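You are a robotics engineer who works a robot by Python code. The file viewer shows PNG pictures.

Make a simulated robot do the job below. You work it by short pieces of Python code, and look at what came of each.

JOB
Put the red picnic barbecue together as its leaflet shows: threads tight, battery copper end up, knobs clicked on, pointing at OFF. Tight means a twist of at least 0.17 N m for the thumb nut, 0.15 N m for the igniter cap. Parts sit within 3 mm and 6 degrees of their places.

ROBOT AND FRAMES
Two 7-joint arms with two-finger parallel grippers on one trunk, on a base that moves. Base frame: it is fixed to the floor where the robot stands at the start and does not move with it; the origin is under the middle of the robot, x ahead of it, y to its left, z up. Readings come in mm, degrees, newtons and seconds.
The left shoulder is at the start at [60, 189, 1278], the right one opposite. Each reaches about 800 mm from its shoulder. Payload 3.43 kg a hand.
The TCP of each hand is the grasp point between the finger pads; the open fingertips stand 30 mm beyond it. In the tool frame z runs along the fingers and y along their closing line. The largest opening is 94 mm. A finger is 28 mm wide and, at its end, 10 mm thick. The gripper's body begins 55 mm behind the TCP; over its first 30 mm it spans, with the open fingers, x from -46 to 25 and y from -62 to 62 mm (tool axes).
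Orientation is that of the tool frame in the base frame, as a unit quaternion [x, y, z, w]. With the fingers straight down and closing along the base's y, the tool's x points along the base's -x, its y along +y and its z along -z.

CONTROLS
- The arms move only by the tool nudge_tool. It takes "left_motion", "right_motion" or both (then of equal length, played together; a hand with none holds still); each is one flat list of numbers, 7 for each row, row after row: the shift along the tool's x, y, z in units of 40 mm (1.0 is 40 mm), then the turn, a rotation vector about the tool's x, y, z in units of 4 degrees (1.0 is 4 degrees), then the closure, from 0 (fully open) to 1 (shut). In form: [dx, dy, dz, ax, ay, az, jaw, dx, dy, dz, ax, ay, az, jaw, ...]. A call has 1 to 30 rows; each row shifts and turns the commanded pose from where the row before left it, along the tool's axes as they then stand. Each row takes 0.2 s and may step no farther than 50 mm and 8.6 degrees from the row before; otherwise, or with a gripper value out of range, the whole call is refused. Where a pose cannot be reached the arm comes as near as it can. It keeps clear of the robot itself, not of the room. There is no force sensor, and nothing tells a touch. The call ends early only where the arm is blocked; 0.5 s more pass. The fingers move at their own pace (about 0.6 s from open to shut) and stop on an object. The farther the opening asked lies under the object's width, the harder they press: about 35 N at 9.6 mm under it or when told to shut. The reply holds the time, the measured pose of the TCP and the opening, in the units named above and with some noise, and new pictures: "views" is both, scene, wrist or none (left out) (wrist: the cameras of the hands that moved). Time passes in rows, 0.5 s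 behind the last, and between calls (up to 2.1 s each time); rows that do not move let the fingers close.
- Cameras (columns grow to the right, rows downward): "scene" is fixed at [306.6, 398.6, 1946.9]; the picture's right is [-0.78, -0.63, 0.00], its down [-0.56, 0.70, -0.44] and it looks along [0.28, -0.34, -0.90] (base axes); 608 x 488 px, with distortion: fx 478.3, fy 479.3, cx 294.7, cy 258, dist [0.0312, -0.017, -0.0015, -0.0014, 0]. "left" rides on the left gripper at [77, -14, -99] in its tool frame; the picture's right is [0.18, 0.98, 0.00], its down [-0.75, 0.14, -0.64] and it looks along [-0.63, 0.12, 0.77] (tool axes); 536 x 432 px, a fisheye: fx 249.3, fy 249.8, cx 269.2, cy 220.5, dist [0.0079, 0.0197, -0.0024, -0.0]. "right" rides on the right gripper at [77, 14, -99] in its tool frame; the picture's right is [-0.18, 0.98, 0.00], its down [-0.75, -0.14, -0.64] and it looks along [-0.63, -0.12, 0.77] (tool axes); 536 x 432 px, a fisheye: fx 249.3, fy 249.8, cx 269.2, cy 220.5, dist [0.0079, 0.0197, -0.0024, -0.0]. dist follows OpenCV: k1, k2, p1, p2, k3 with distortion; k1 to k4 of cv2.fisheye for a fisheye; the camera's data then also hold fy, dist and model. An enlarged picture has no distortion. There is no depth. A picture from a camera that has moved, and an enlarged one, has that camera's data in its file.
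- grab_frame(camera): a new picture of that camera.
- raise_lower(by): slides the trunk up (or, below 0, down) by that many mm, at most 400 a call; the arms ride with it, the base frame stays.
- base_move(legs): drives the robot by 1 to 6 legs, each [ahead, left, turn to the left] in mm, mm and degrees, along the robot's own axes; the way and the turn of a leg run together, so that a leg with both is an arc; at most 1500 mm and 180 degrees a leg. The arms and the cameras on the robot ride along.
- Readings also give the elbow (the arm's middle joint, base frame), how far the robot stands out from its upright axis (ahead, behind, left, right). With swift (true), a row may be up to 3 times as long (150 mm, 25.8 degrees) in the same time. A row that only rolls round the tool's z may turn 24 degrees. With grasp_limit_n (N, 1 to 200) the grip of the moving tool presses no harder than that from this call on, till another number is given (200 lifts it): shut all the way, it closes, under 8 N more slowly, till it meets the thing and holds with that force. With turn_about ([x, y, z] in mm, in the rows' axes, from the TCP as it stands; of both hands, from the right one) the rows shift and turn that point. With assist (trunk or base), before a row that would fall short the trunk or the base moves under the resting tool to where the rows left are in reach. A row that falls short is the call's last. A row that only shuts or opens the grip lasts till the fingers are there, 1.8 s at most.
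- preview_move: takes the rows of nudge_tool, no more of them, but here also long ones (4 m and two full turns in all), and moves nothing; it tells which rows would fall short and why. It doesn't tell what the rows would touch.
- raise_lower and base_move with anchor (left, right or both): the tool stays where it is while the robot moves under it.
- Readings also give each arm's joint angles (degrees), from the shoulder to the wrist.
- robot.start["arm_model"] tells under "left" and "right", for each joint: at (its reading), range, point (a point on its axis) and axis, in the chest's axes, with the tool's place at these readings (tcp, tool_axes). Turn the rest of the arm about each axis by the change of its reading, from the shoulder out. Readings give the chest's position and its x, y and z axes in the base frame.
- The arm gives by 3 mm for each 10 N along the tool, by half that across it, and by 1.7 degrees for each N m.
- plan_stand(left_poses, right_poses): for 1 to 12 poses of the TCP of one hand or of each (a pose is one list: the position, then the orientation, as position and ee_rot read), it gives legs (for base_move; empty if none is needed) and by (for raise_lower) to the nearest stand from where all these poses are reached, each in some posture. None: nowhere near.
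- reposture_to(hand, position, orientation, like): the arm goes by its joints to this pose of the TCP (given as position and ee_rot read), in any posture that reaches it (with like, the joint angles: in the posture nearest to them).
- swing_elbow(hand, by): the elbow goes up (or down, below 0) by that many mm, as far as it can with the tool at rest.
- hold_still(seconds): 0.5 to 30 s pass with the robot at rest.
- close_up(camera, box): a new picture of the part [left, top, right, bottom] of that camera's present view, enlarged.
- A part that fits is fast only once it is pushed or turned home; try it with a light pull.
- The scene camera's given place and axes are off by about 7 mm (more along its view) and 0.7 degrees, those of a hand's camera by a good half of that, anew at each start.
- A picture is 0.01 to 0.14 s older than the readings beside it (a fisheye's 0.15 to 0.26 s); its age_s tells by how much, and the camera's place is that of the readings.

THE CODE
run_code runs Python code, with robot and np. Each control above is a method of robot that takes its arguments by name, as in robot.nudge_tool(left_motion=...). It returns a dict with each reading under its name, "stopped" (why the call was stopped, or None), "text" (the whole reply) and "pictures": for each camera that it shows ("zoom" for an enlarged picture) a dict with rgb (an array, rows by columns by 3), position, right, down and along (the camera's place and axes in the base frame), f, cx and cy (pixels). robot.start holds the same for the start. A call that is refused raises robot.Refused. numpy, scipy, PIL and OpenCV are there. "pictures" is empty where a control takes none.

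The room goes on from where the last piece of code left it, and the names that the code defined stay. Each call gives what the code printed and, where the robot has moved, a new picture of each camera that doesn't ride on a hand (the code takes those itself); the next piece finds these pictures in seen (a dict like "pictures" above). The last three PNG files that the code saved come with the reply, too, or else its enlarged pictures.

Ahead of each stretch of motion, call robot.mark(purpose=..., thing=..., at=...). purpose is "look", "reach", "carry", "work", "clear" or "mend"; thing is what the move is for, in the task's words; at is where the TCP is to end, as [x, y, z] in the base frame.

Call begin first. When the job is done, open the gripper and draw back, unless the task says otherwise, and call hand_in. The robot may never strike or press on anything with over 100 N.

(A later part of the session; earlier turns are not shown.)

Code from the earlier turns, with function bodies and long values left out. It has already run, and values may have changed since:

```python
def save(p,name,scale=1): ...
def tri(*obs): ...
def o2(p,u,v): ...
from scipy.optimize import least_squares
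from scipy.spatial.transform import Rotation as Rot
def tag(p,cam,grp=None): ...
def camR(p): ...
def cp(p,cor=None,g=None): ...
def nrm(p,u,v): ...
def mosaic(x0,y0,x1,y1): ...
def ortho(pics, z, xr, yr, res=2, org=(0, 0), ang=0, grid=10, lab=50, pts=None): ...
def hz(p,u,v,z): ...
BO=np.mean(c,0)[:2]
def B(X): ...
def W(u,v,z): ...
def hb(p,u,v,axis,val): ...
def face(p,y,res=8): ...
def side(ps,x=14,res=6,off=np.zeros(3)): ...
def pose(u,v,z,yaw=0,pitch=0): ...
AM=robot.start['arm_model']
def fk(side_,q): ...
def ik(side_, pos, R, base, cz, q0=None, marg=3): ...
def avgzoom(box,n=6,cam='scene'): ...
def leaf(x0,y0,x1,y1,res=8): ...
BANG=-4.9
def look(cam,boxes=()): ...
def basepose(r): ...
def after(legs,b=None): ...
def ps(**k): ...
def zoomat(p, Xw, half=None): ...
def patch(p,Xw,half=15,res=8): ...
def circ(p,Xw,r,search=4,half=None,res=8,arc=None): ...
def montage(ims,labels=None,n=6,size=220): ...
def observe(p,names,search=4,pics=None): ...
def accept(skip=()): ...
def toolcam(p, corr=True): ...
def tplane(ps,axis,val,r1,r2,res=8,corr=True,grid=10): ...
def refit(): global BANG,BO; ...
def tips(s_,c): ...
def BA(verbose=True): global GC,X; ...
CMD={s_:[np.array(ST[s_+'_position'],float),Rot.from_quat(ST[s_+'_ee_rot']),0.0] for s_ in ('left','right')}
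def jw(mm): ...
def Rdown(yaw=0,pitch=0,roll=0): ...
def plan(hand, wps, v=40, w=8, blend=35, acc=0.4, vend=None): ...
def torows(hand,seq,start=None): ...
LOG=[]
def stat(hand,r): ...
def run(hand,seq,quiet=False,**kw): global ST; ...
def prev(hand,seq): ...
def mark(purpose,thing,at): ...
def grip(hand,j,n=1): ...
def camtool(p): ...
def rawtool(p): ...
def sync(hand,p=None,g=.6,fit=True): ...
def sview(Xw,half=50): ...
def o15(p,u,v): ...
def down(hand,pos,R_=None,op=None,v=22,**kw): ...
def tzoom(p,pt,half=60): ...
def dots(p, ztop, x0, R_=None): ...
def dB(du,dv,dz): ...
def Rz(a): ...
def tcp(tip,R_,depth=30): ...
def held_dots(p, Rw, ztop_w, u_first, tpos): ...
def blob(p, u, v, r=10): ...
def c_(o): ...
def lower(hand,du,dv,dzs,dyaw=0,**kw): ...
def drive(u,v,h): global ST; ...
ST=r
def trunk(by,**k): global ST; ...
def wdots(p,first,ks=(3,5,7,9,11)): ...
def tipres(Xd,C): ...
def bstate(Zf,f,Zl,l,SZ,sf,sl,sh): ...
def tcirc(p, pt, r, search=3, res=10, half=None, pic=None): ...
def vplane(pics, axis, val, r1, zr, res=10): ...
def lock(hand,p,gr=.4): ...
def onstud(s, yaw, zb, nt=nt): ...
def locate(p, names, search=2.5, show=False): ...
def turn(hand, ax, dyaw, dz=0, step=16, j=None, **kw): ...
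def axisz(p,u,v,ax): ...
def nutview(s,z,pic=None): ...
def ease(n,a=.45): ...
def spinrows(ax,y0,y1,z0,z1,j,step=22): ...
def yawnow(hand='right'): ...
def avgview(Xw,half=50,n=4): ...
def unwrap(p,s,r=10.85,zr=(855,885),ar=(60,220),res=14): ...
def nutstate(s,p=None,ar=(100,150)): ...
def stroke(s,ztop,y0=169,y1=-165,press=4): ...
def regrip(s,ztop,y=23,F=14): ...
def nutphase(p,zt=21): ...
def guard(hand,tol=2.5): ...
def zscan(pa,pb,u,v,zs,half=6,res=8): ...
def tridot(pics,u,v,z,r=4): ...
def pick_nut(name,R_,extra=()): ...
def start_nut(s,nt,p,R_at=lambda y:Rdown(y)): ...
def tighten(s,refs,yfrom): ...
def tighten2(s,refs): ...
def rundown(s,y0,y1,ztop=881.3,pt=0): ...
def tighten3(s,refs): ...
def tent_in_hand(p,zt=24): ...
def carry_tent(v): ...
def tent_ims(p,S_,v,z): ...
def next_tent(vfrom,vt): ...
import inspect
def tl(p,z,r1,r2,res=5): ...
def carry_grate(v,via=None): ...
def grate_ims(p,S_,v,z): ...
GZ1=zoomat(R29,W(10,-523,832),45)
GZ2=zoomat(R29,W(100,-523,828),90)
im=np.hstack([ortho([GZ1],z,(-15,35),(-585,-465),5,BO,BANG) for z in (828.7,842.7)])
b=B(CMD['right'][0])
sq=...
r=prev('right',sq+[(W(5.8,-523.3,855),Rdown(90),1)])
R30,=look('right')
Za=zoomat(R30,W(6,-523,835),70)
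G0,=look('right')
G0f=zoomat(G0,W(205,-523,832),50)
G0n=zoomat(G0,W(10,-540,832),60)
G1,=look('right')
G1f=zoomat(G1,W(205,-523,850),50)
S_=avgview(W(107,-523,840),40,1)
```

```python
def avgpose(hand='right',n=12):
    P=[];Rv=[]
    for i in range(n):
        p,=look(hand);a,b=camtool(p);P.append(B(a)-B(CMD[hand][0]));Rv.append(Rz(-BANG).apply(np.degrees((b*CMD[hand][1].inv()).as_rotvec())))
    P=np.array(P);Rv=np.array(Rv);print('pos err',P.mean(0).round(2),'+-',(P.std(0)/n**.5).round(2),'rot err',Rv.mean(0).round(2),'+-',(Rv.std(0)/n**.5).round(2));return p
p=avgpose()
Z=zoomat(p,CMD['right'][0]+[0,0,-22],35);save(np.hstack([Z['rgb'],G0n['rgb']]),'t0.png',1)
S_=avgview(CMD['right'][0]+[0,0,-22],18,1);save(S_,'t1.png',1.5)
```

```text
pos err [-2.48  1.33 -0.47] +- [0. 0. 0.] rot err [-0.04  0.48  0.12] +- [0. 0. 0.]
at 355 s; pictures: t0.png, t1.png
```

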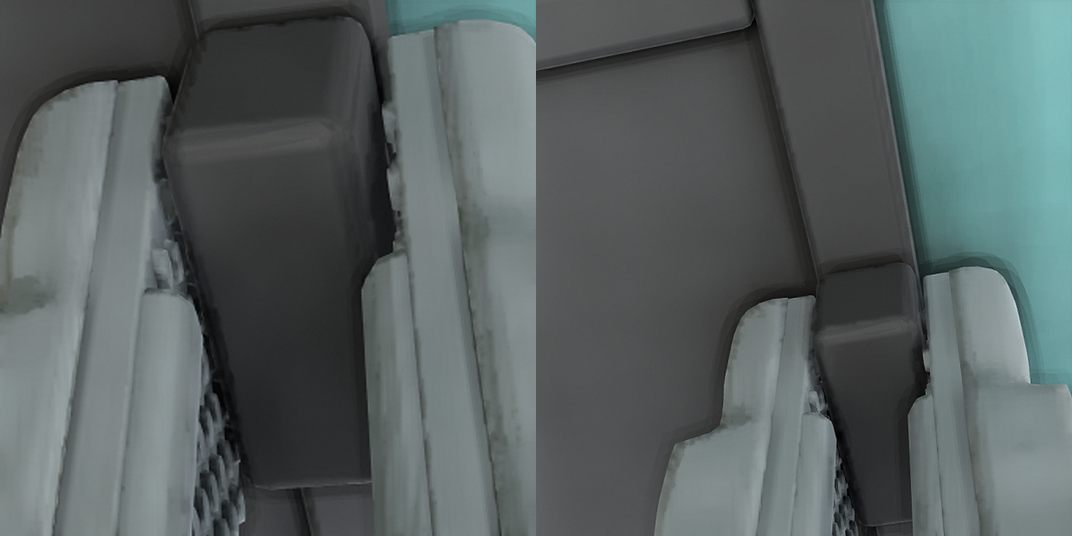

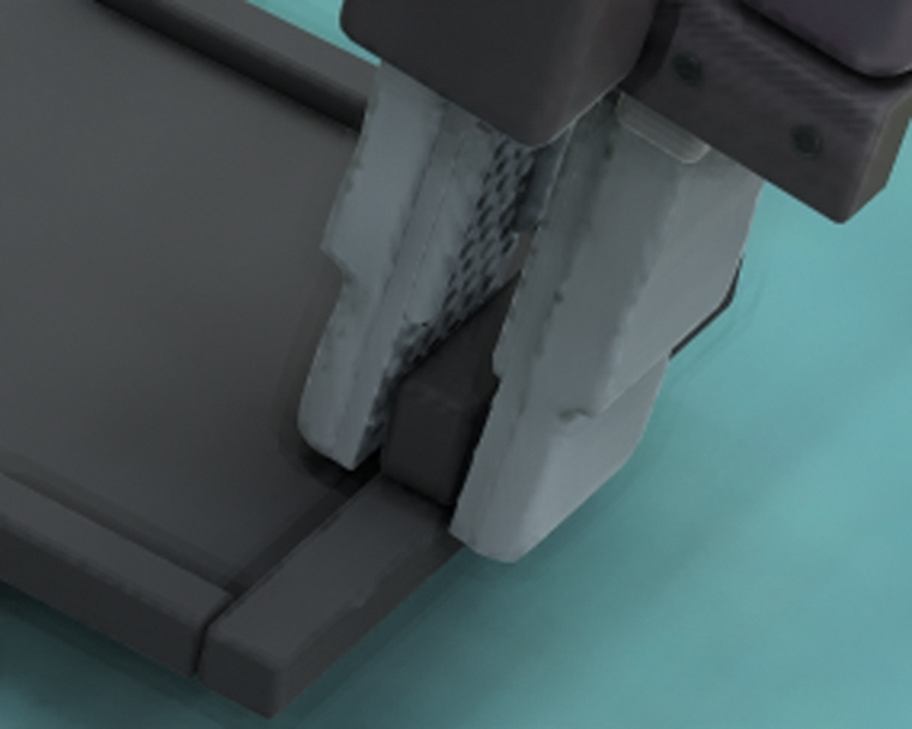

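```python
mark('mend','griddle',W(5.9,-523.2,855.7))
lower('right',0,0,[8,16,21,24],quiet=True)
run('right',grip('right',jw(18)),grasp_limit_n=200,quiet=True)
lower('right',0,0,[3.6])
run('right',grip('right',1),grasp_limit_n=200)
G2,=look('right');print(B(camtool(G2)[0]));G2f=zoomat(G2,W(205,-523,832),50);G2n=zoomat(G2,CMD['right'][0]+[0,0,-22],35)
assert 9<ST['right_opening']<13.5
mark('carry','griddle',W(-100,-104.5,946))
lower('right',0,0,[-3,-8,-14,-20,-24])
G3,=look('right');G3f=zoomat(G3,W(205,-523,850),50);G3n=zoomat(G3,CMD['right'][0]+[0,0,-22],35)
save(np.hstack([G2['rgb'],G3['rgb']]),'p.png',1);save(np.hstack([G2n['rgb'],G3n['rgb']]),'t0.png',1)
S_=avgview(W(107,-523,840),40,1);save(S_,'t1.png',1);avgpose(n=1);
```

```text
t=357.3 right at [   5.1 -523.2  855.3] err [-0.8 -0.  -0.4] rot [ 0.08 -0.08 -0.06] open 18.8 q [103.9, 88.9, -0.4, 38.9, 0.2, 52.5, -136.0] chest z 1224.9 
t=357.9 right at [   5.1 -523.3  855.4] err [-0.8 -0.1 -0.3] rot [ 0.08 -0.08 -0.06] open 12.4 q [103.9, 89.1, -0.5, 38.7, 0.2, 52.7, -136.0] chest z 1225.0 
[   4.47669724 -522.94800975  856.195107  ]
t=360.1 right at [   4.  -521.9  878.9] err [-1.9  1.3 -0.8] rot [-0.08 -0.08  0.11] open 14.3 q [103.9, 82.9, 1.4, 44.2, 0.0, 51.4, -135.9] chest z 1226.4 
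pos err [-1.7   1.89 -1.13] +- [0. 0. 0.] rot err [0.05 0.01 0.12] +- [0. 0. 0.]
at 360 s; pictures: scene, p.png, t0.png, t1.png
```

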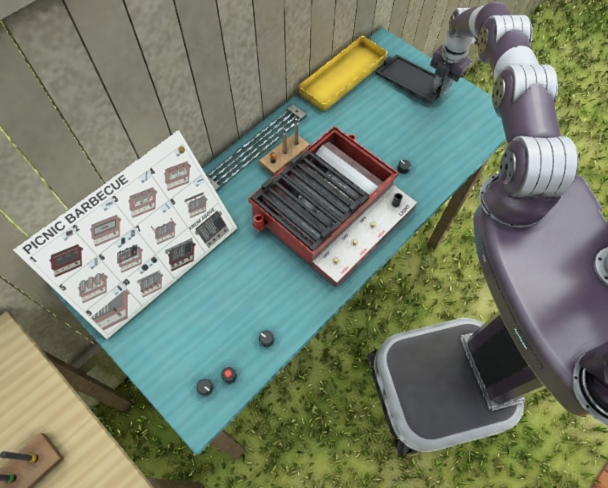

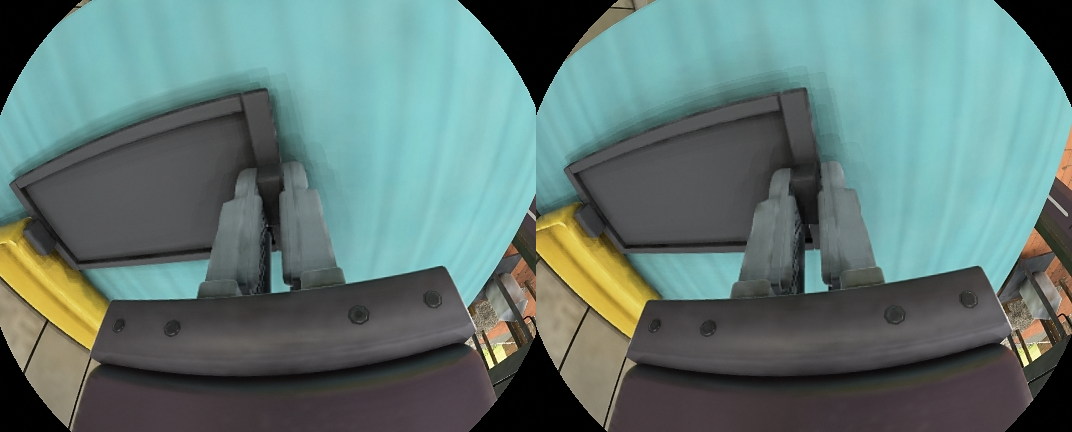

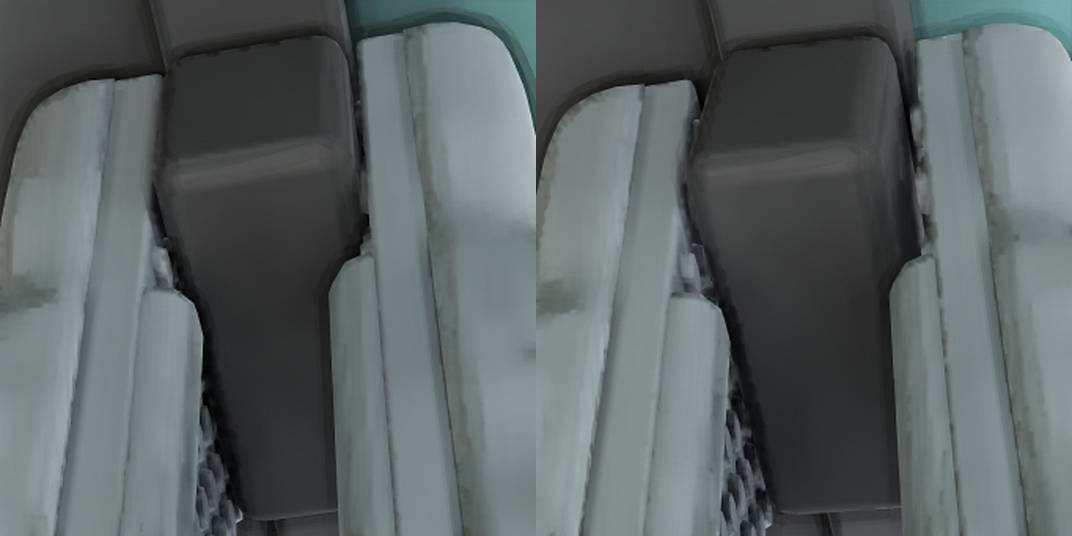

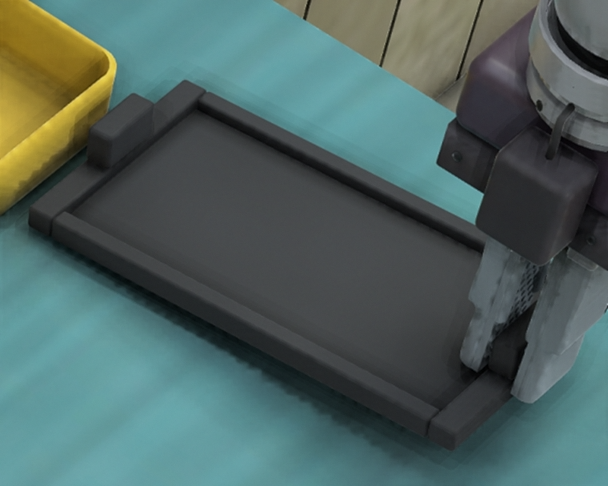

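```python
def stand(u,v,h): 
    t=W(u,v,0);return [t[0],t[1],BANG+h]
def ikm(side_,pos,R_,base,cz,q0):
    Rb=Rot.from_euler('z',base[2],degrees=True).as_matrix();c=np.array([base[0],base[1],cz])+Rb@[3,0,0];pl=Rb.T@(np.array(pos)-c);Rl=Rb.T@R_.as_matrix()
    rg=np.array(AM[side_]['range']);lo=rg[:,0]+1;hi=rg[:,1]-1
    def f(q):
        p,Rr,_=fk(side_,q);return np.concatenate([p-pl,3*np.degrees(Rot.from_matrix(Rr@Rl.T).as_rotvec()),[.004*(q[2]-20),.05*max(0,q[5]-45)]])
    s=least_squares(f,np.clip(q0,lo+.1,hi-.1),bounds=(lo,hi),max_nfev=80);p,Rr,pts=fk(side_,s.x)
    return s.x,np.linalg.norm(s.fun[:6]),np.vstack([pts,p])@Rb.T+c
def dense(P): return np.vstack([np.linspace(P[i],P[i+1],12) for i in range(len(P)-1)])
def lugpose(u,v,zb,pit): 
    R_=Rdown(90,pit);return tcp(W(u,v+np.sign(pit)*3,zb+14.8),R_),R_
for (h,v,cz,ph) in [(30,-220,1226,25),(25,-220,1226,25),(25,-220,1286,25),(25,-190,1260,20),(35,-190,1226,20)]:
    base=stand(-572,v,h);print('stand',h,v,cz,ph)
    for nm,(u0,v0,zb) in dict(pick=(-70,-340,820.7),lift=(-70,-340,935),over=(0,-104.5,935),place=(0,-104.5,910)).items():
        qr,er,Pr=ikm('right',*lugpose(u0+100,v0,zb,ph),base,cz,[30,50,20,70,0,40,-100]);ql,el,Pl=ikm('left',*lugpose(u0-100,v0,zb,-ph),base,cz,[-40,50,20,70,0,40,-100])
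        d=np.linalg.norm(dense(Pr)[:,None]-dense(Pl)[None],axis=2).min()
        print('  ',nm,qr.round(0),round(er,1),ql.round(0),round(el,1),'gap',round(d))
```

```text
stand 30 -220 1226 25
   pick [  40.   65.   20.   67.   40.   40. -135.] 0.0 [ -56.   70.   20.   55. -135.  -32. -102.] 0.0 gap 197
   lift [  40.   50.   14.   81.   36.   45. -128.] 0.0 [ -56.   52.   20.   66. -141.  -37.  -94.] 0.0 gap 186
   over [ 14.  73.  -6.  61.  32.  49. -95.] 0.0 [ -28.   55.   20.   58. -148.  -52. -113.] 0.0 gap 201
   place [ 14.  76.  -4.  58.  33.  48. -96.] 0.0 [ -28.   59.   20.   56. -147.  -51. -115.] 0.0 gap 201
stand 25 -220 1226 25
   pick [  34.   66.   20.   64.   39.   41. -131.] 0.0 [ -52.   68.   20.   60. -130.  -29. -106.] 0.0 gap 201
   lift [  34.   54.    9.   81.   36.   46. -126.] 0.0 [ -52.   50.   20.   71. -138.  -34.  -97.] 0.0 gap 196
   over [  8.  78.  -9.  54.  30.  53. -91.] 0.0 [ -23.   52.   20.   65. -146.  -49. -116.] 0.0 gap 201
   place [  8.  82.  -9.  52.  31.  52. -92.] 0.0 [ -23.   56.   20.   64. -145.  -47. -118.] 0.0 gap 201
stand 25 -220 1286 25
   pick [  34.   77.   20.   53.   40.   41. -132.] 0.0 [ -52.   79.   20.   50. -130.  -29. -106.] 0.0 gap 201
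   lift [  34.   58.   20.   70.   38.   43. -129.] 0.0 [ -52.   59.   20.   67. -133.  -31. -103.] 0.0 gap 201
   over [  8.  87.  -9.  47.  31.  51. -92.] 0.0 [ -23.   61.   20.   61. -144.  -45. -119.] 0.0 gap 201
   place [  8.  92.  -9.  43.  31.  51. -92.] 0.0 [ -23.   65.   20.   58. -143.  -44. -120.] 0.0 gap 201
stand 25 -190 1260 20
   pick [  35.   71.   20.   59.   33.   38. -128.] 0.0 [ -57.   76.   20.   45. -147.  -32.  -85.] 0.0 gap 190
   lift [  35.   53.   20.   72.   30.   43. -123.] 0.0 [ -57.   57.   20.   60. -150.  -35.  -81.] 0.0 gap 171
   over [  9.  81.  -8.  54.  25.  51. -89.] 0.0 [ -29.   56.   20.   63. -150.  -43. -108.] 0.0 gap 201
   place [  9.  84.  -8.  51.  25.  50. -90.] 0.0 [ -29.   60.   20.   61. -149.  -42. -110.] 0.0 gap 201
stand 35 -190 1226 20
   pick [  49.   63.   20.   70.   34.   37. -133.] 0.0 [ -65.   76.   20.   38. -152.  -40.  -80.] 0.0 gap 160
   lift [  49.   46.   20.   79.   29.   44. -126.] 0.0 [ -65.   58.   20.   51. -155.  -44.  -77.] 0.0 gap 143
   over [ 21.  65.   1.  65.  27.  47. -95.] 0.0 [ -38.   58.   20.   51. -155.  -53. -103.] 0.0 gap 201
   place [ 21.  66.   8.  59.  28.  46. -95.] 0.0 [ -38.   61.   20.   49. -154.  -52. -104.] 0.0 gap 201
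at 360 s; pictures: none, as the robot has not moved
```

```python
for (h,v,cz,ph) in [(28,-225,1226,22),(28,-225,1266,22),(30,-240,1266,22)]:
    base=stand(-572,v,h);print('stand',h,v,cz,ph)
    for nm,(u0,v0,zb) in dict(pick=(-70,-340,820.7),lift=(-70,-340,935),over=(0,-104.5,935),place=(0,-104.5,910),off=(0,-104.5,965)).items():
        qr,er,Pr=ikm('right',*lugpose(u0+100,v0,zb,ph),base,cz,[30,50,20,70,30,40,-100]);ql,el,Pl=ikm('left',*lugpose(u0-100,v0,zb,-ph),base,cz,[-40,50,20,70,40,40,75])
        d=np.linalg.norm(dense(Pr)[:,None]-dense(Pl)[None],axis=2).min()
        print('  ',nm,qr.round(0),round(er,1),ql.round(0),round(el,1),'gap',round(d))
mark('carry','griddle',W(-170,-340,855.7))
sq=plan('right',[(W(-40,-475,863),None,None),(W(-165,-345,862),None,None),(W(-170,-340,855.7),None,None)],blend=[20,4],v=26,acc=.25,vend=.2)
r=prev('right',sq);assert 'every row is in reach' in r['text']
run('right',sq)
p,=look('right');save(p,'p.png',2)
```

```text
stand 28 -225 1226 22
   pick [  36.   65.   20.   67.   38.   37. -130.] 0.0 [-55.  68.  20.  57.  40.  31.  83.] 0.0 gap 194
   lift [  36.   47.   20.   77.   32.   44. -123.] 0.0 [-55.  51.  20.  67.  34.  36.  91.] 0.0 gap 185
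   over [ 10.  76.  -8.  57.  27.  51. -88.] 0.0 [-27.  63.  -1.  76.  31.  47.  67.] 0.0 gap 201
   place [ 10.  79.  -8.  55.  28.  50. -89.] 0.0 [-27.  63.   5.  70.  31.  46.  66.] 0.0 gap 201
   off [ 10.  73.  -9.  59.  26.  54. -87.] 0.0 [-27.  61.  -5.  79.  29.  50.  69.] 0.0 gap 201
stand 28 -225 1266 22
   pick [  36.   72.   20.   61.   38.   37. -131.] 0.0 [-55.  76.  20.  50.  41.  31.  83.] 0.0 gap 201
   lift [  36.   53.   20.   75.   34.   41. -126.] 0.0 [-55.  57.  20.  65.  37.  34.  87.] 0.0 gap 186
   over [ 10.  81.  -7.  53.  28.  50. -90.] 0.0 [-27.  64.  10.  66.  32.  46.  65.] 0.0 gap 201
   place [ 10.  85.  -7.  50.  28.  49. -90.] 0.0 [-27.  65.  16.  60.  32.  45.  65.] 0.0 gap 201
   off [ 10.  77.  -8.  56.  27.  51. -89.] 0.0 [-27.  63.   1.  74.  31.  47.  66.] 0.0 gap 201
stand 30 -240 1266 22
   pick [  37.   71.   20.   63.   40.   35. -132.] 0.0 [-55.  75.  20.  50.  41.  31.  81.] 0.0 gap 201
   lift [  37.   52.   20.   77.   36.   40. -126.] 0.0 [-55.  56.  20.  65.  37.  34.  85.] 0.0 gap 188
   over [ 11.  80.  -6.  53.  28.  49. -89.] 0.0 [-27.  69.   0.  70.  31.  47.  65.] 0.0 gap 201
   place [ 11.  84.  -6.  50.  28.  48. -89.] 0.0 [-27.  71.   5.  64.  31.  46.  64.] 0.0 gap 201
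   off [ 11.  77.  -8.  57.  27.  50. -88.] 0.0 [-27.  67.  -4.  74.  30.  49.  66.] 0.0 gap 201
14 rows: every row is in reach
t=363.3 right at [-170.4 -340.8  857.4] err [-0.4 -0.8  1.7] rot [-0.18 -0.32  0.27] open 12.2 q [103.7, 38.1, 46.2, 94.5, 14.1, 0.9, -150.0] chest z 1226.8
at 363 s; pictures: scene, p.png
```

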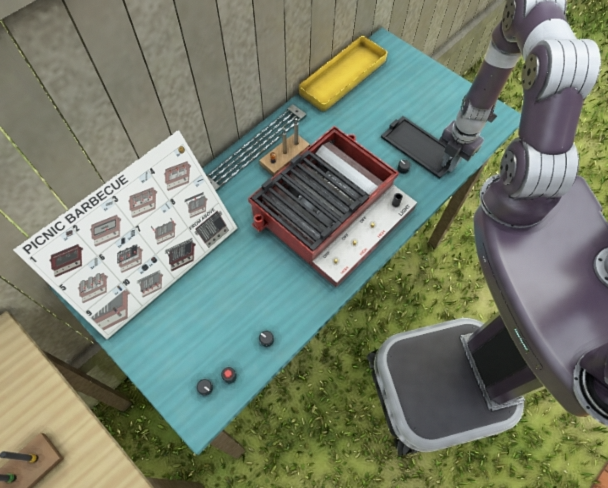

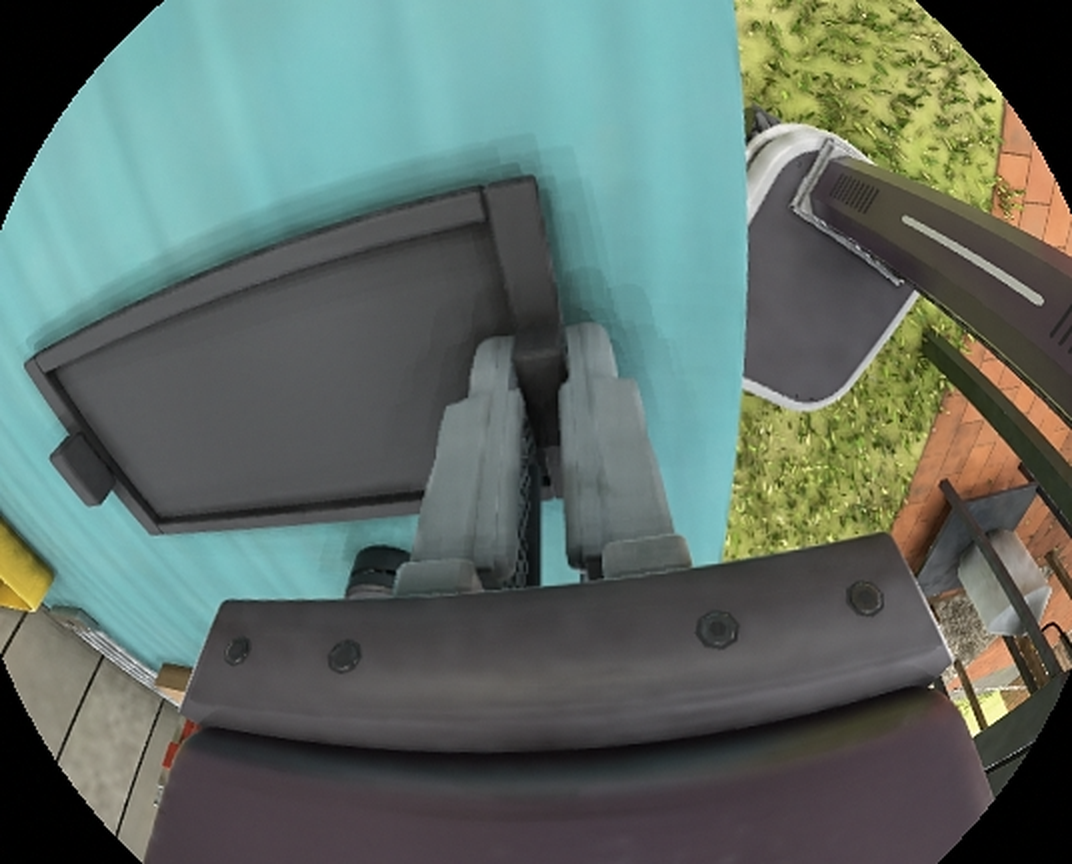

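```python
mark('clear','griddle',W(-170,-340,900))
run('right',grip('right',jw(24)),grasp_limit_n=200,quiet=True)
PH=22
pf,Rf=lugpose(30,-340,820.7,PH)
mark('reach','griddle',pf)
sq=plan('right',[(W(-170,-340,900),None,jw(24)),(pf+[0,0,40],Rf,jw(26))],blend=[20],v=36,w=6,vend=.3)
r=prev('right',sq);assert 'every row is in reach' in r['text']
run('right',sq)
S_=avgview(W(-70,-340,830),45,2);save(ortho([S_],828.7,(-200,60),(-410,-220),3.5,BO,BANG),'t0.png')
b=basepose(ST);t=W(-574,-236,0);D=Rz(-b[2]).apply([t[0]-b[0],t[1]-b[1],0]);legs=[[float(D[0]),float(D[1]),0.],[0.,0.,float(BANG+29-b[2])]];print(legs,after(legs))
r=robot.base_move(legs=legs,anchor='right');ST=r;print(r['stopped'],after([]));stat('right',r)
CMD['left']=[np.array(r['left_position'],float),Rot.from_quat(r['left_ee_rot']),CMD['left'][2]];stat('left',r)
p,=look('right');save(p,'p.png',2)
```

```text
9 rows: every row is in reach
t=366.7 right at [  30.1 -347.4  902.4] err [ 0.1  0.8 -0.9] rot [-0.15 -0.08  0.25] open 25.4 q [94.1, 69.1, 9.0, 62.7, 21.7, 54.4, -141.5] chest z 1226.7 
[[-134.69609699017278, -84.20824201918566, 0.0], [0.0, 0.0, -29.091037605009813]] (array([-574., -236.]), np.float64(29.0))
None (array([-573., -235.]), np.float64(28.7))
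t=374.7 right at [  28.  -352.   902.7] err [-2.  -3.8 -0.6] rot [-0.28  0.06 -0.47] open 25.4 q [35.7, 58.6, 18.1, 73.5, 36.4, 38.3, -127.2] chest z 1225.4 
t=374.7 left at [-483.3  227.8 1064.9] err [0. 0. 0.] rot [0. 0. 0.] open 34.1 q [35.7, 2.2, 36.1, 112.0, -0.3, 29.7, -35.4] chest z 1225.4
at 375 s; pictures: scene, t0.png, p.png
```

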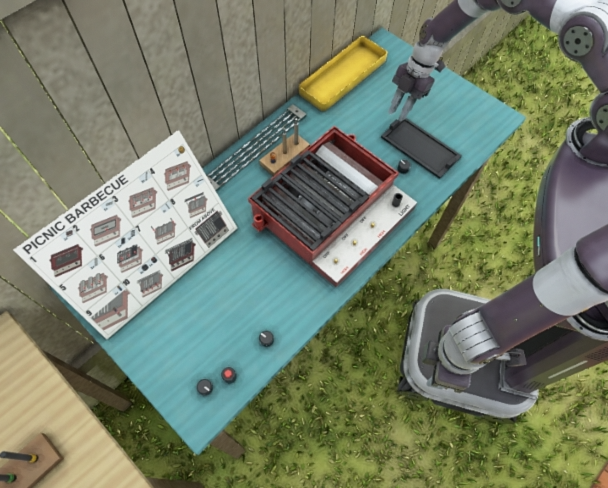

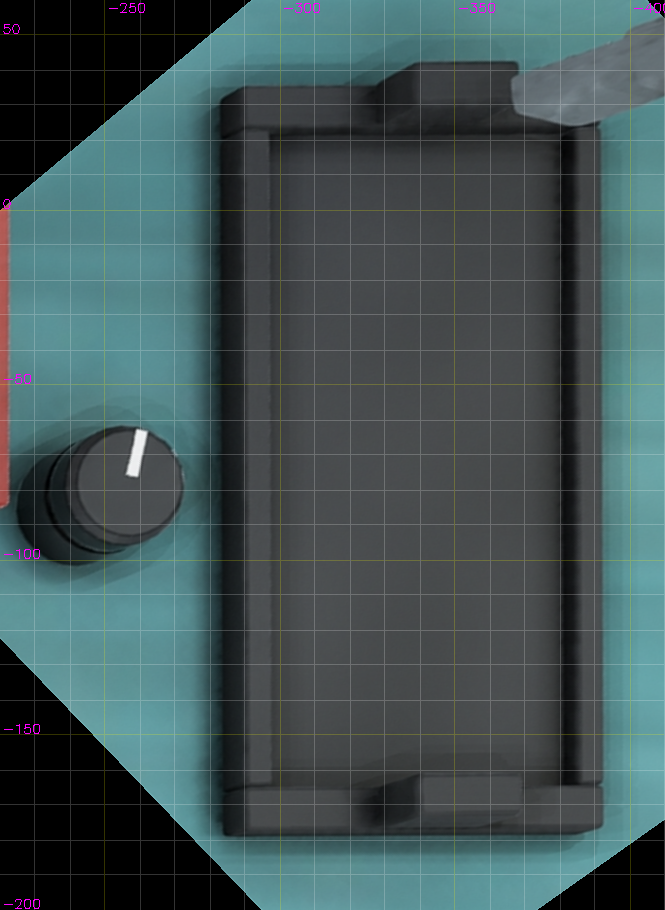

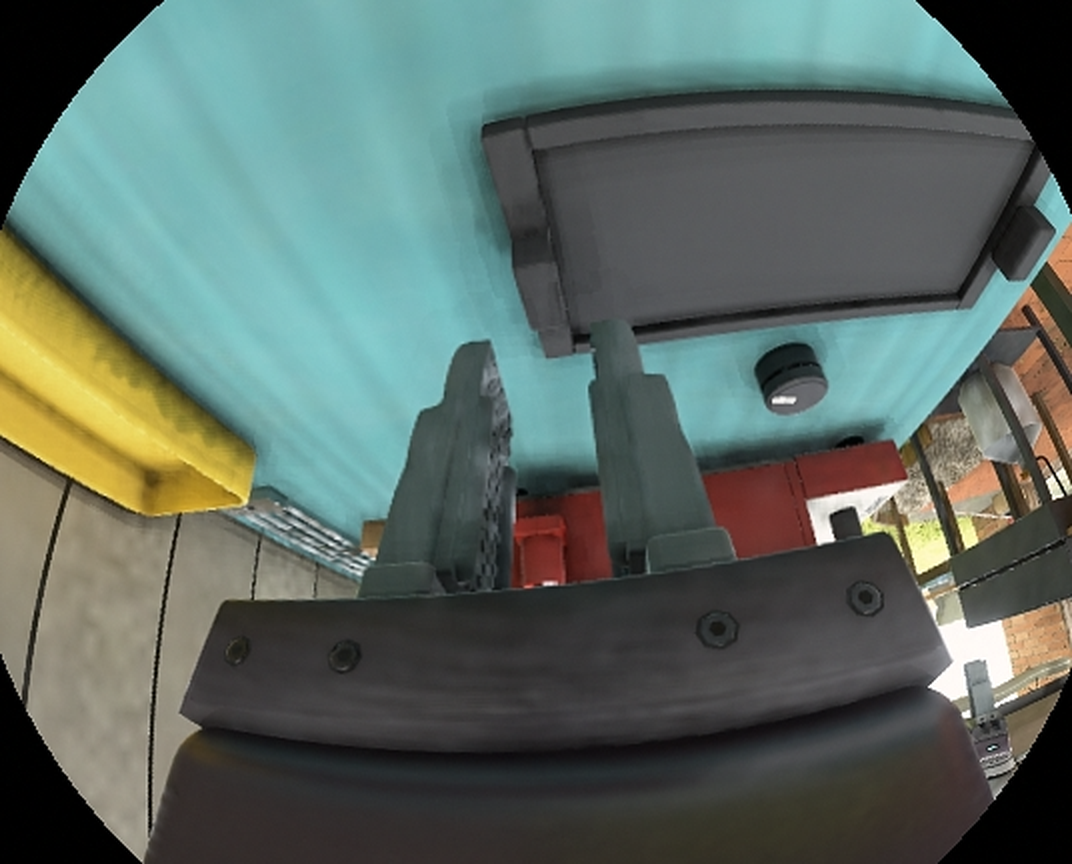

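```python
a,b_=camtool(p);CMD['right']=[(a+np.array(ST['right_position']))/2,Rot.from_quat([ST['right_ee_rot'],b_.as_quat()]).mean(),CMD['right'][2]]
def run2(sl,sr,quiet=False,**kw):
    global ST
    assert len(sl)==len(sr)<=30
    r=robot.nudge_tool(left_motion=torows('left',sl),right_motion=torows('right',sr),views='none',**kw);ST=r
    CMD['left']=list(sl[-1]);CMD['right']=list(sr[-1]);LOG.append(('both',None,r))
    extra=[l for l in r['text'].split('\n') if ':' not in l or l.split(':')[0] not in r]
    if not quiet or r['stopped'] or extra: stat('left',r);stat('right',r)
    if extra: print(extra)
    if r['stopped']:
        for h in CMD: CMD[h]=[np.array(r[h+'_position'],float),Rot.from_quat(r[h+'_ee_rot']),CMD[h][2]]
        raise RuntimeError('stopped: '+str(r['stopped']))
    return r
def prev2(sl,sr):
    r=robot.preview_move(left_motion=torows('left',sl),right_motion=torows('right',sr));print(len(sl),'rows:',r['text']);return r
pn,Rn=lugpose(-170.6,-340.7,820.7,-PH);pf,Rf=lugpose(29.4,-340.4,820.7,PH)
sq=plan('left',[(W(-215,-255,985),Rdown(88,-PH+2),jw(26)),(pn+[0,0,62],Rn,None),(pn+[0,0,36],Rn,None)],blend=[50,10],v=44,vend=.25)
dv=dB(70,236,0)
sl=sq+[(pn,Rn,.8),(pn+[0,0,115],Rn,.8),(pn+dv+[0,0,115],Rn,.8),(pn+dv+[0,0,89],Rn,.8)]
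sr=[tuple(CMD['right'])]*len(sq)+[(pf,Rf,.8),(pf+[0,0,115],Rf,.8),(pf+dv+[0,0,115],Rf,.8),(pf+dv+[0,0,89],Rf,.8)]
r=prev2(sl,sr)
```

```text
22 rows: every row is in reach
at 375 s; pictures: scene
```

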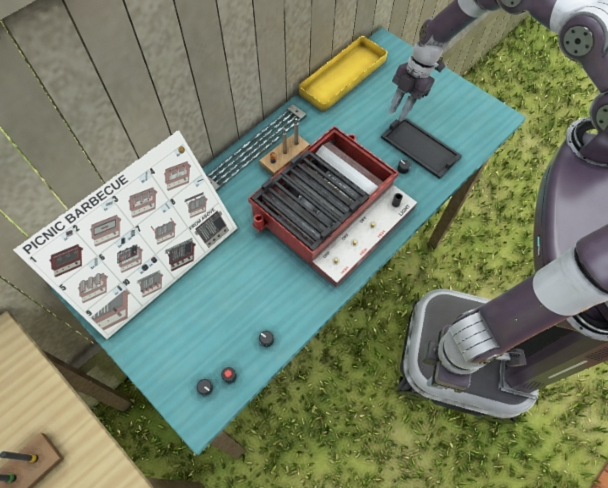

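```python
mark('reach','griddle',pn)
run('left',sq)
L40,=look('left');R40,=look('right')
Za=zoomat(L40,W(-170,-340,835),70);Zb=zoomat(R40,W(30,-340,835),70)
save(np.vstack([np.hstack([ortho([Za],z,(-195,-135),(-400,-280),5,BO,BANG) for z in (828.7,844.7)]),np.hstack([ortho([Zb],z,(-5,55),(-400,-280),5,BO,BANG) for z in (828.7,844.7)])]),'t1.png')
save(np.hstack([L40['rgb'],R40['rgb']]),'p.png',1)
print(B(camtool(L40)[0]),B(camtool(R40)[0]));stat('right',ST)
```

```text
t=378.6 left at [-168.9 -333.2  897.4] err [ 1.7 -0.8 -1.9] rot [0.13 0.04 0.01] open 26.2 q [-54.7, 62.4, 19.3, 62.2, 39.0, 32.1, 83.3] chest z 1225.2 
[-169.63239632 -330.76280692  899.01684319] [  28.56463678 -351.31179647  903.07221683]
t=378.6 right at [  28.5 -352.5  902.5] err [ 0.4 -1.  -0.4] rot [ 0.1  -0.04  0.12] open 25.4 q [35.6, 58.2, 18.3, 73.9, 36.6, 38.0, -127.4] chest z 1225.2
at 379 s; pictures: scene, t1.png, p.png
```

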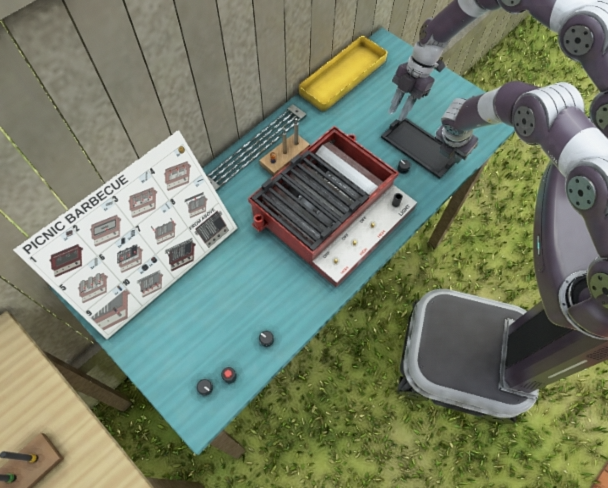

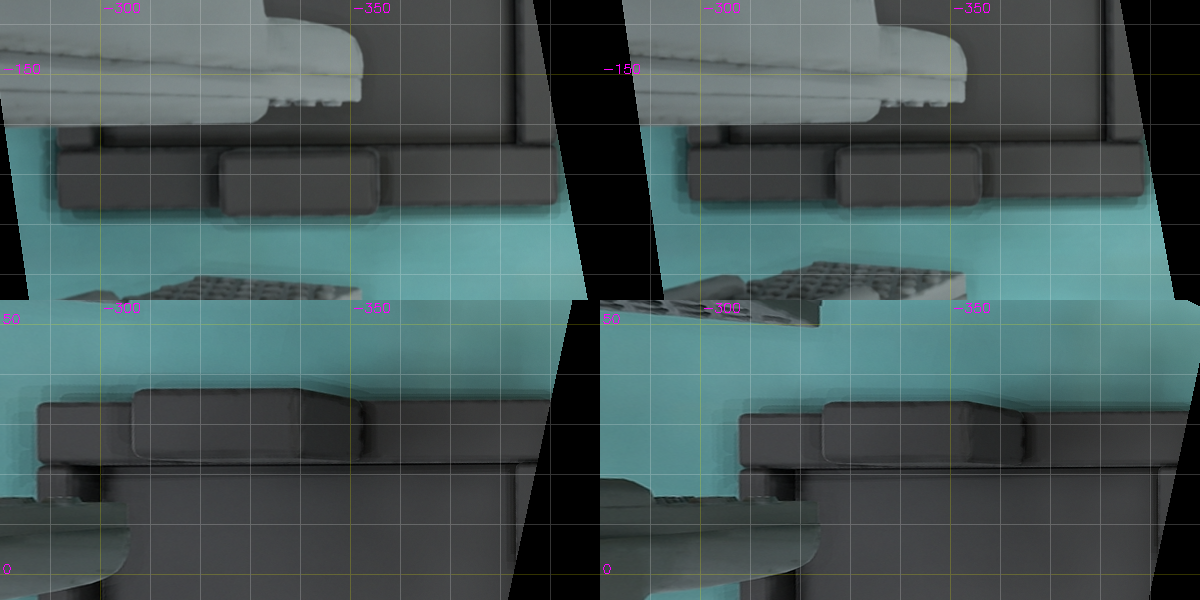

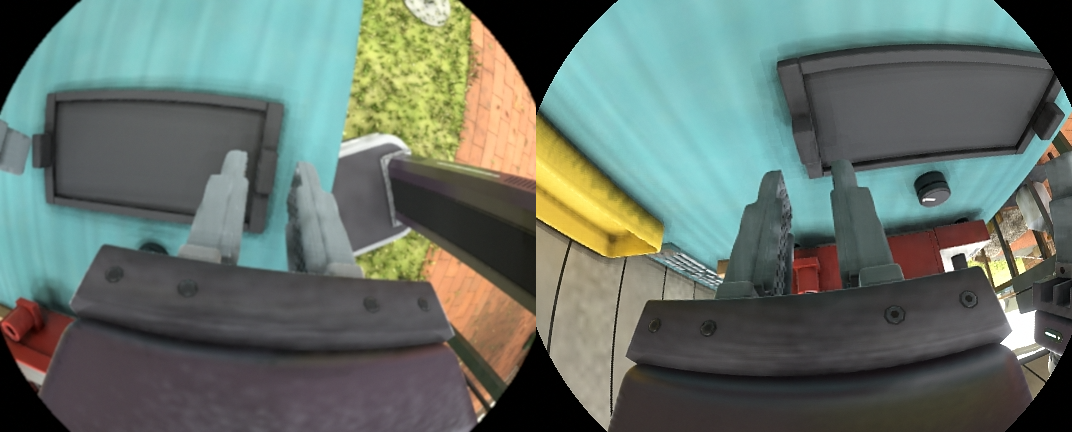

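```python
Zs=[zoomat(L40,W(u,v,828),55) for u in (-165,25) for v in (-300,-380)]
save(np.hstack([np.vstack([ortho(Zs,z,ur,(-400,-280),5,BO,BANG) for ur in ((5,50),(-190,-145))]) for z in (828.7,825.7)]),'t1.png')
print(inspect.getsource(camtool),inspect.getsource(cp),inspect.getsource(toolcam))
Zt=zoomat(L40,CMD['left'][0]+CMD['left'][1].apply([10,0,25]),45);save(tplane([Zt],0,14,(-30,30),(-5,45),10),'t0.png')
```

```text
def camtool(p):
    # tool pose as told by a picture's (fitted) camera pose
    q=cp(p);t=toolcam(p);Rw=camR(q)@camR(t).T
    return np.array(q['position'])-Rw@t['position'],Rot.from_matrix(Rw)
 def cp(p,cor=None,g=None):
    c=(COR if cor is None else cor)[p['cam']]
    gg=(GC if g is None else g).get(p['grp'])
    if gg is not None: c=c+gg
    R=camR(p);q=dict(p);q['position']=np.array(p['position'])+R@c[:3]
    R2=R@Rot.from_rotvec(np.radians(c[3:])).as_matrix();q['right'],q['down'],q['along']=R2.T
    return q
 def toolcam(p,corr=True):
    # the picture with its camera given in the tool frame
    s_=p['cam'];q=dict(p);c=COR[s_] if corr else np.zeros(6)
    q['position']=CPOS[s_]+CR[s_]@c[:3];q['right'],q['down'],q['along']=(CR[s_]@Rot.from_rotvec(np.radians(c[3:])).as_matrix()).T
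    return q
at 379 s; pictures: t1.png, t0.png
```

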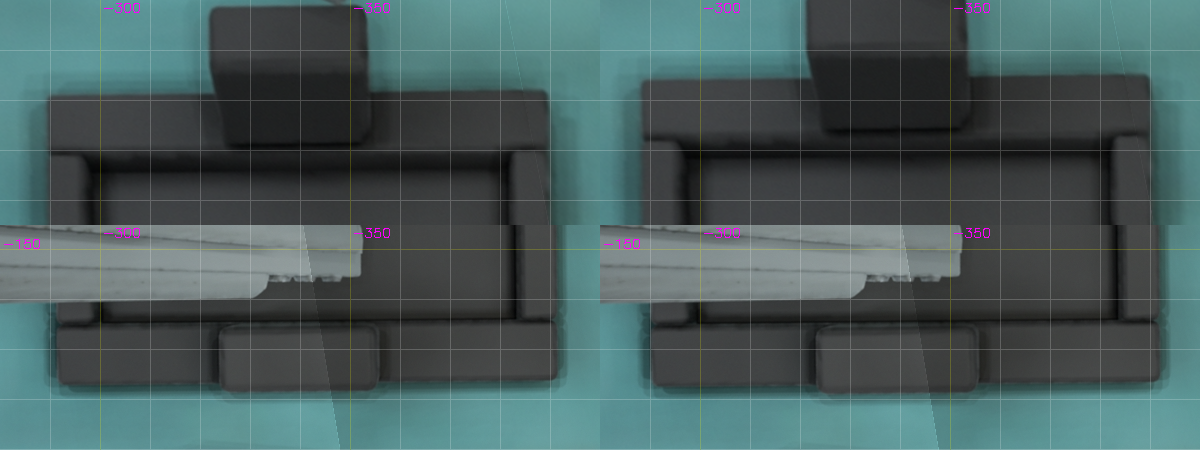

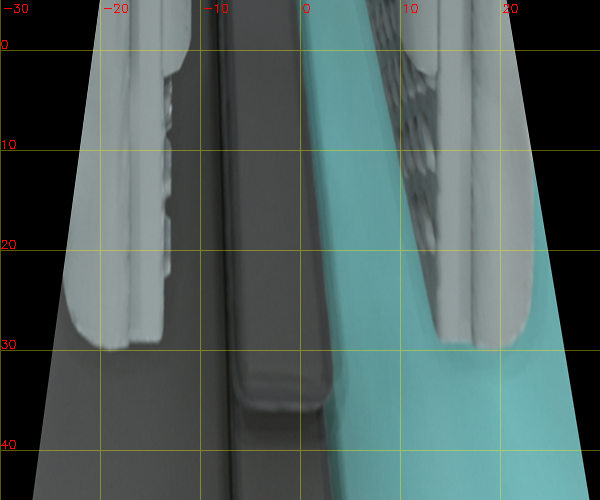

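```python
lock('left',L40,.3);lock('right',R40,.3)
pn,Rn=lugpose(-170.5,-341.2,819.0,-PH);pf,Rf=lugpose(28.5,-340.4,821.8,PH)
def both(wl,wr,**k):
    sl=plan('left',wl,**k);sr=plan('right',wr,**k)
    def res(s,h,n):
        K=[tuple(CMD[h])]+s;out=[]
        for t in np.linspace(0,len(s),n+1)[1:]:
            i=min(int(t),len(s)-1);f=t-i;a,b=K[i],K[i+1];out.append((a[0]+(b[0]-a[0])*f,a[1]*Rot.from_rotvec((a[1].inv()*b[1]).as_rotvec()*f),a[2]+(b[2]-a[2])*f))
        return out
    n=max(len(sl),len(sr));return res(sl,'left',n),res(sr,'right',n)
def rel2(ds,jl=None,jr=None):
    return [[(CMD[h][0]+dB(*d),CMD[h][1],CMD[h][2] if j is None else j) for d in ds] for h,j in (('left',jl),('right',jr))]
mark('reach','griddle',pf)
run2(*both([(pn,Rn,jw(24))],[(pf,Rf,jw(24))],v=16));guard('left');guard('right')
run2(*rel2([(0,0,0)],1,1),grasp_limit_n=18)
assert 10<ST['left_opening']<14 and 10<ST['right_opening']<14
L41,=look('left');R41,=look('right')
LZ=zoomat(L41,W(-170,-340,835),50);RZ=zoomat(R41,W(30,-340,835),50)
save(np.hstack([L41['rgb'],R41['rgb']]),'p.png',1);save(np.hstack([LZ['rgb'],RZ['rgb']]),'t0.png',1)
```

```text
lock [ 1.11  1.61 -0.3 ] [0.07 0.02 0.03]
lock [0.48 0.1  0.12] [ 0.03 -0.01  0.01]
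t=380.7 left at [-171.2 -336.4  860.7] err [-0.7 -3.5 -0.9] rot [ 0.14  0.2  -0.02] open 24.5 q [-55.0, 68.9, 18.9, 57.3, 40.2, 31.1, 82.1] chest z 1225.2 
t=380.7 right at [  27.5 -350.1  863.9] err [-1.  -1.4 -0.5] rot [ 0.27 -0.01  0.18] open 24.5 q [35.5, 63.8, 19.3, 69.5, 38.9, 36.6, -130.4] chest z 1225.2 
t=382.2 left at [-171.7 -334.   859.9] err [-1.2 -1.  -1.7] rot [0.13 0.07 0.17] open 12.2 q [-55.0, 68.6, 19.2, 57.6, 40.7, 30.8, 81.7] chest z 1225.1 
t=382.2 right at [  28.  -349.8  866. ] err [-0.5 -1.2  1.6] rot [-0.06 -0.31  0.12] open 12.0 q [35.4, 63.8, 19.2, 69.4, 38.7, 36.4, -130.2] chest z 1225.1
at 382 s; pictures: scene, p.png, t0.png
```

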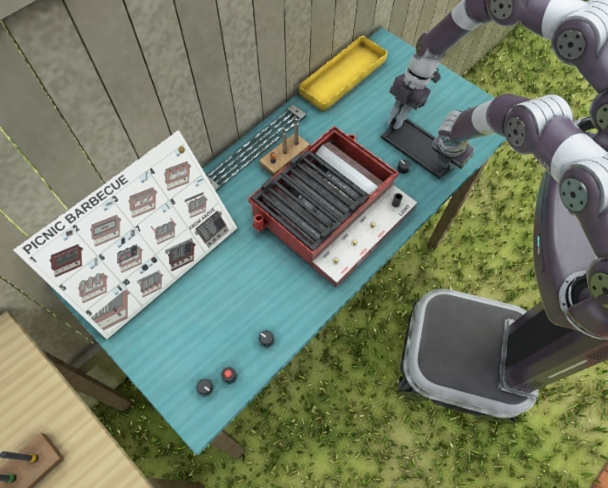

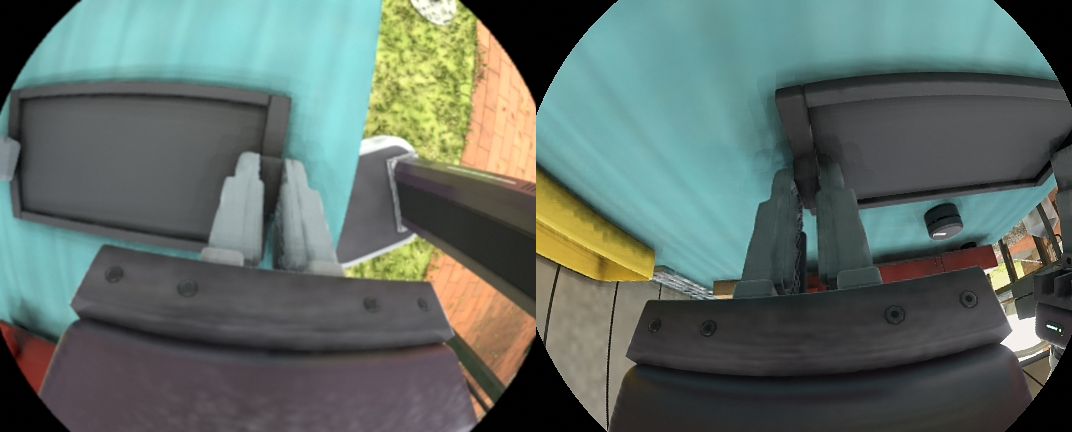

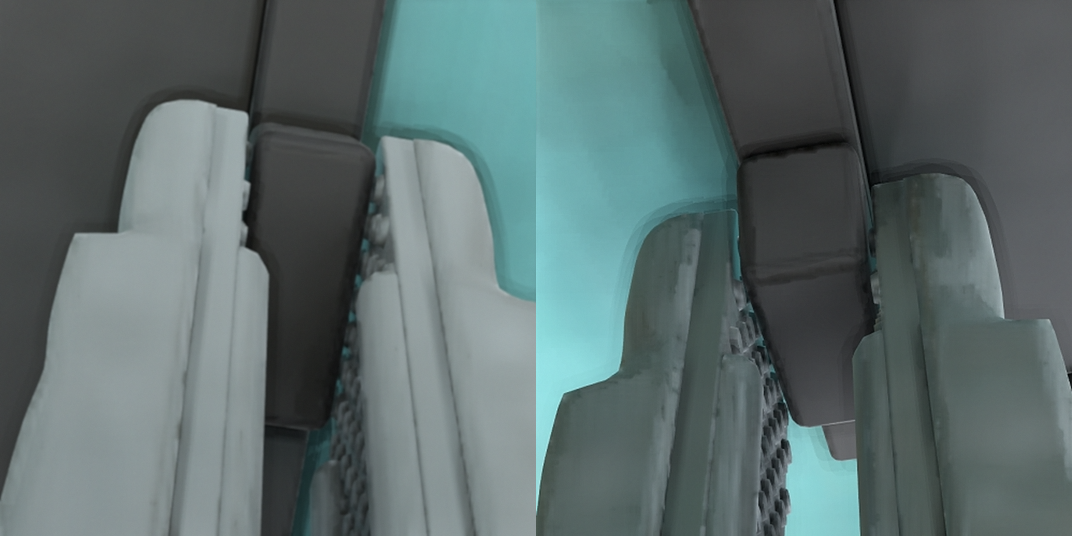

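```python
mark('carry','griddle',pf+dB(70.6,236,89))
run2(*rel2([(0,0,3),(0,0,10),(0,0,19),(0,0,25)]))
L42,=look('left');R42,=look('right')
LZ2=zoomat(L42,W(-170,-340,860),50);RZ2=zoomat(R42,W(30,-340,860),50)
save(np.hstack([L42['rgb'],R42['rgb']]),'p.png',1);save(np.hstack([LZ2['rgb'],RZ2['rgb']]),'t0.png',1)
```

```text
t=383.5 left at [-170.8 -334.5  883.9] err [-0.3 -1.5 -2.7] rot [0.13 0.07 0.17] open 12.2 q [-55.0, 64.4, 19.6, 60.9, 39.8, 31.3, 82.7] chest z 1225.5 
t=383.5 right at [  28.6 -350.2  888.3] err [ 0.1 -1.5 -1.1] rot [-0.15 -0.05  0.09] open 12.0 q [35.3, 59.8, 19.3, 72.3, 37.4, 37.2, -128.6] chest z 1225.5
at 383 s; pictures: scene, p.png, t0.png
```

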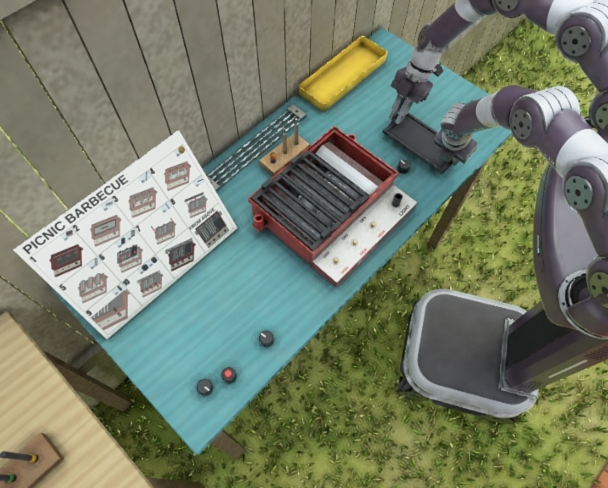

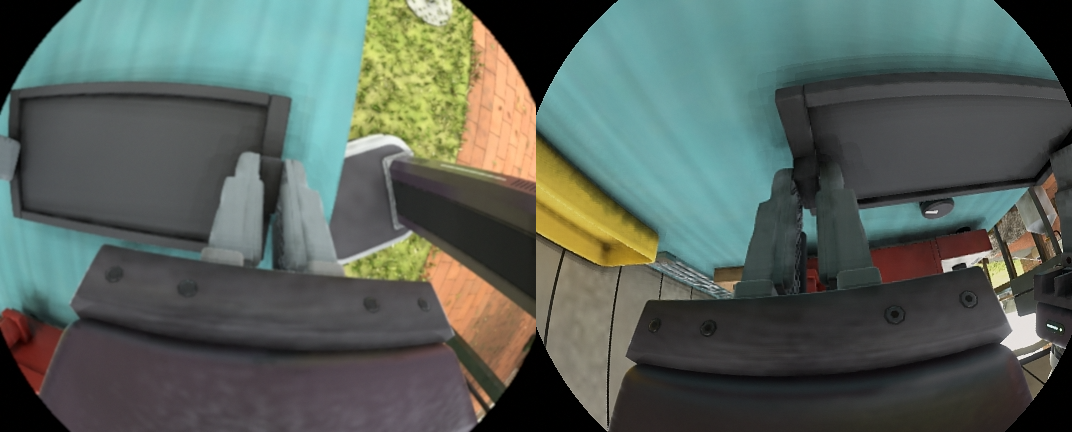

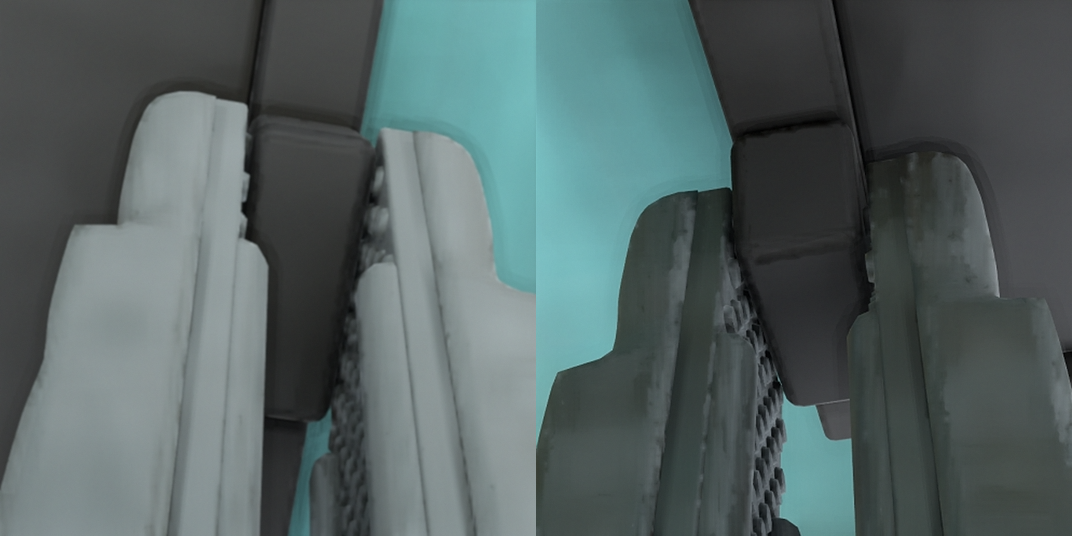

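```python
p0=CMD['right'][0].copy()
sq=plan('right',[(p0+dB(12,35,70),None,None),(p0+dB(35,95,94),None,None),(p0+dB(70.6,236,94),None,None),(p0+dB(70.6,236,78),None,None)],blend=[25,25,7],v=26,acc=.25,vend=.2)
ds=[B(s[0])-B(p0) for s in sq];sl,sr=rel2(ds)
r=prev2(sl+[(sl[-1][0]-[0,0,15],sl[-1][1],1)],sr+[(sr[-1][0]-[0,0,15],sr[-1][1],1)]);assert 'every row is in reach' in r['text']
run2(sl,sr)
L43,=look('left');R43,=look('right');S_=avgview(W(0,-104,925),55,2)
save(np.hstack([L43['rgb'],R43['rgb']]),'p.png',1)
print(B(camtool(L43)[0]),B(camtool(R43)[0]))
def gr_ims(S_,L,R_,z,zl=-2.5,zr=1.2):
    Zl=[zoomat(L,W(u,-104,z),75) for u in (95,-95)];Zr=zoomat(R_,W(95,-120,z),90)
    return np.vstack([np.hstack([ortho(q,z+dz,ur,(-166,-42),5,BO,BANG) for ur in ((80,125),(-125,-80))]) for q,dz in (([S_],0),(Zl,zl),([Zr],zr))])
save(gr_ims(S_,L43,R43,930.5),'t.png')
```

```text
17 rows: every row is in reach
t=387.2 left at [-102.3  -98.1  961.8] err [-2.4 -1.1 -2.8] rot [0.31 0.27 0.38] open 12.2 q [-26.7, 56.9, 16.4, 62.7, 29.5, 48.7, 67.8] chest z 1224.8 
t=387.2 right at [  99.9 -112.2  965.4] err [ 0.8  0.4 -2. ] rot [-0.3   0.08  0.28] open 12.0 q [9.6, 72.2, 3.1, 48.6, 26.4, 51.8, -87.0] chest z 1224.8 
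[-100.77302941  -96.71144059  962.77924776] [  99.3531003  -112.82508375  966.49429955]
at 387 s; pictures: scene, p.png, t.png
```

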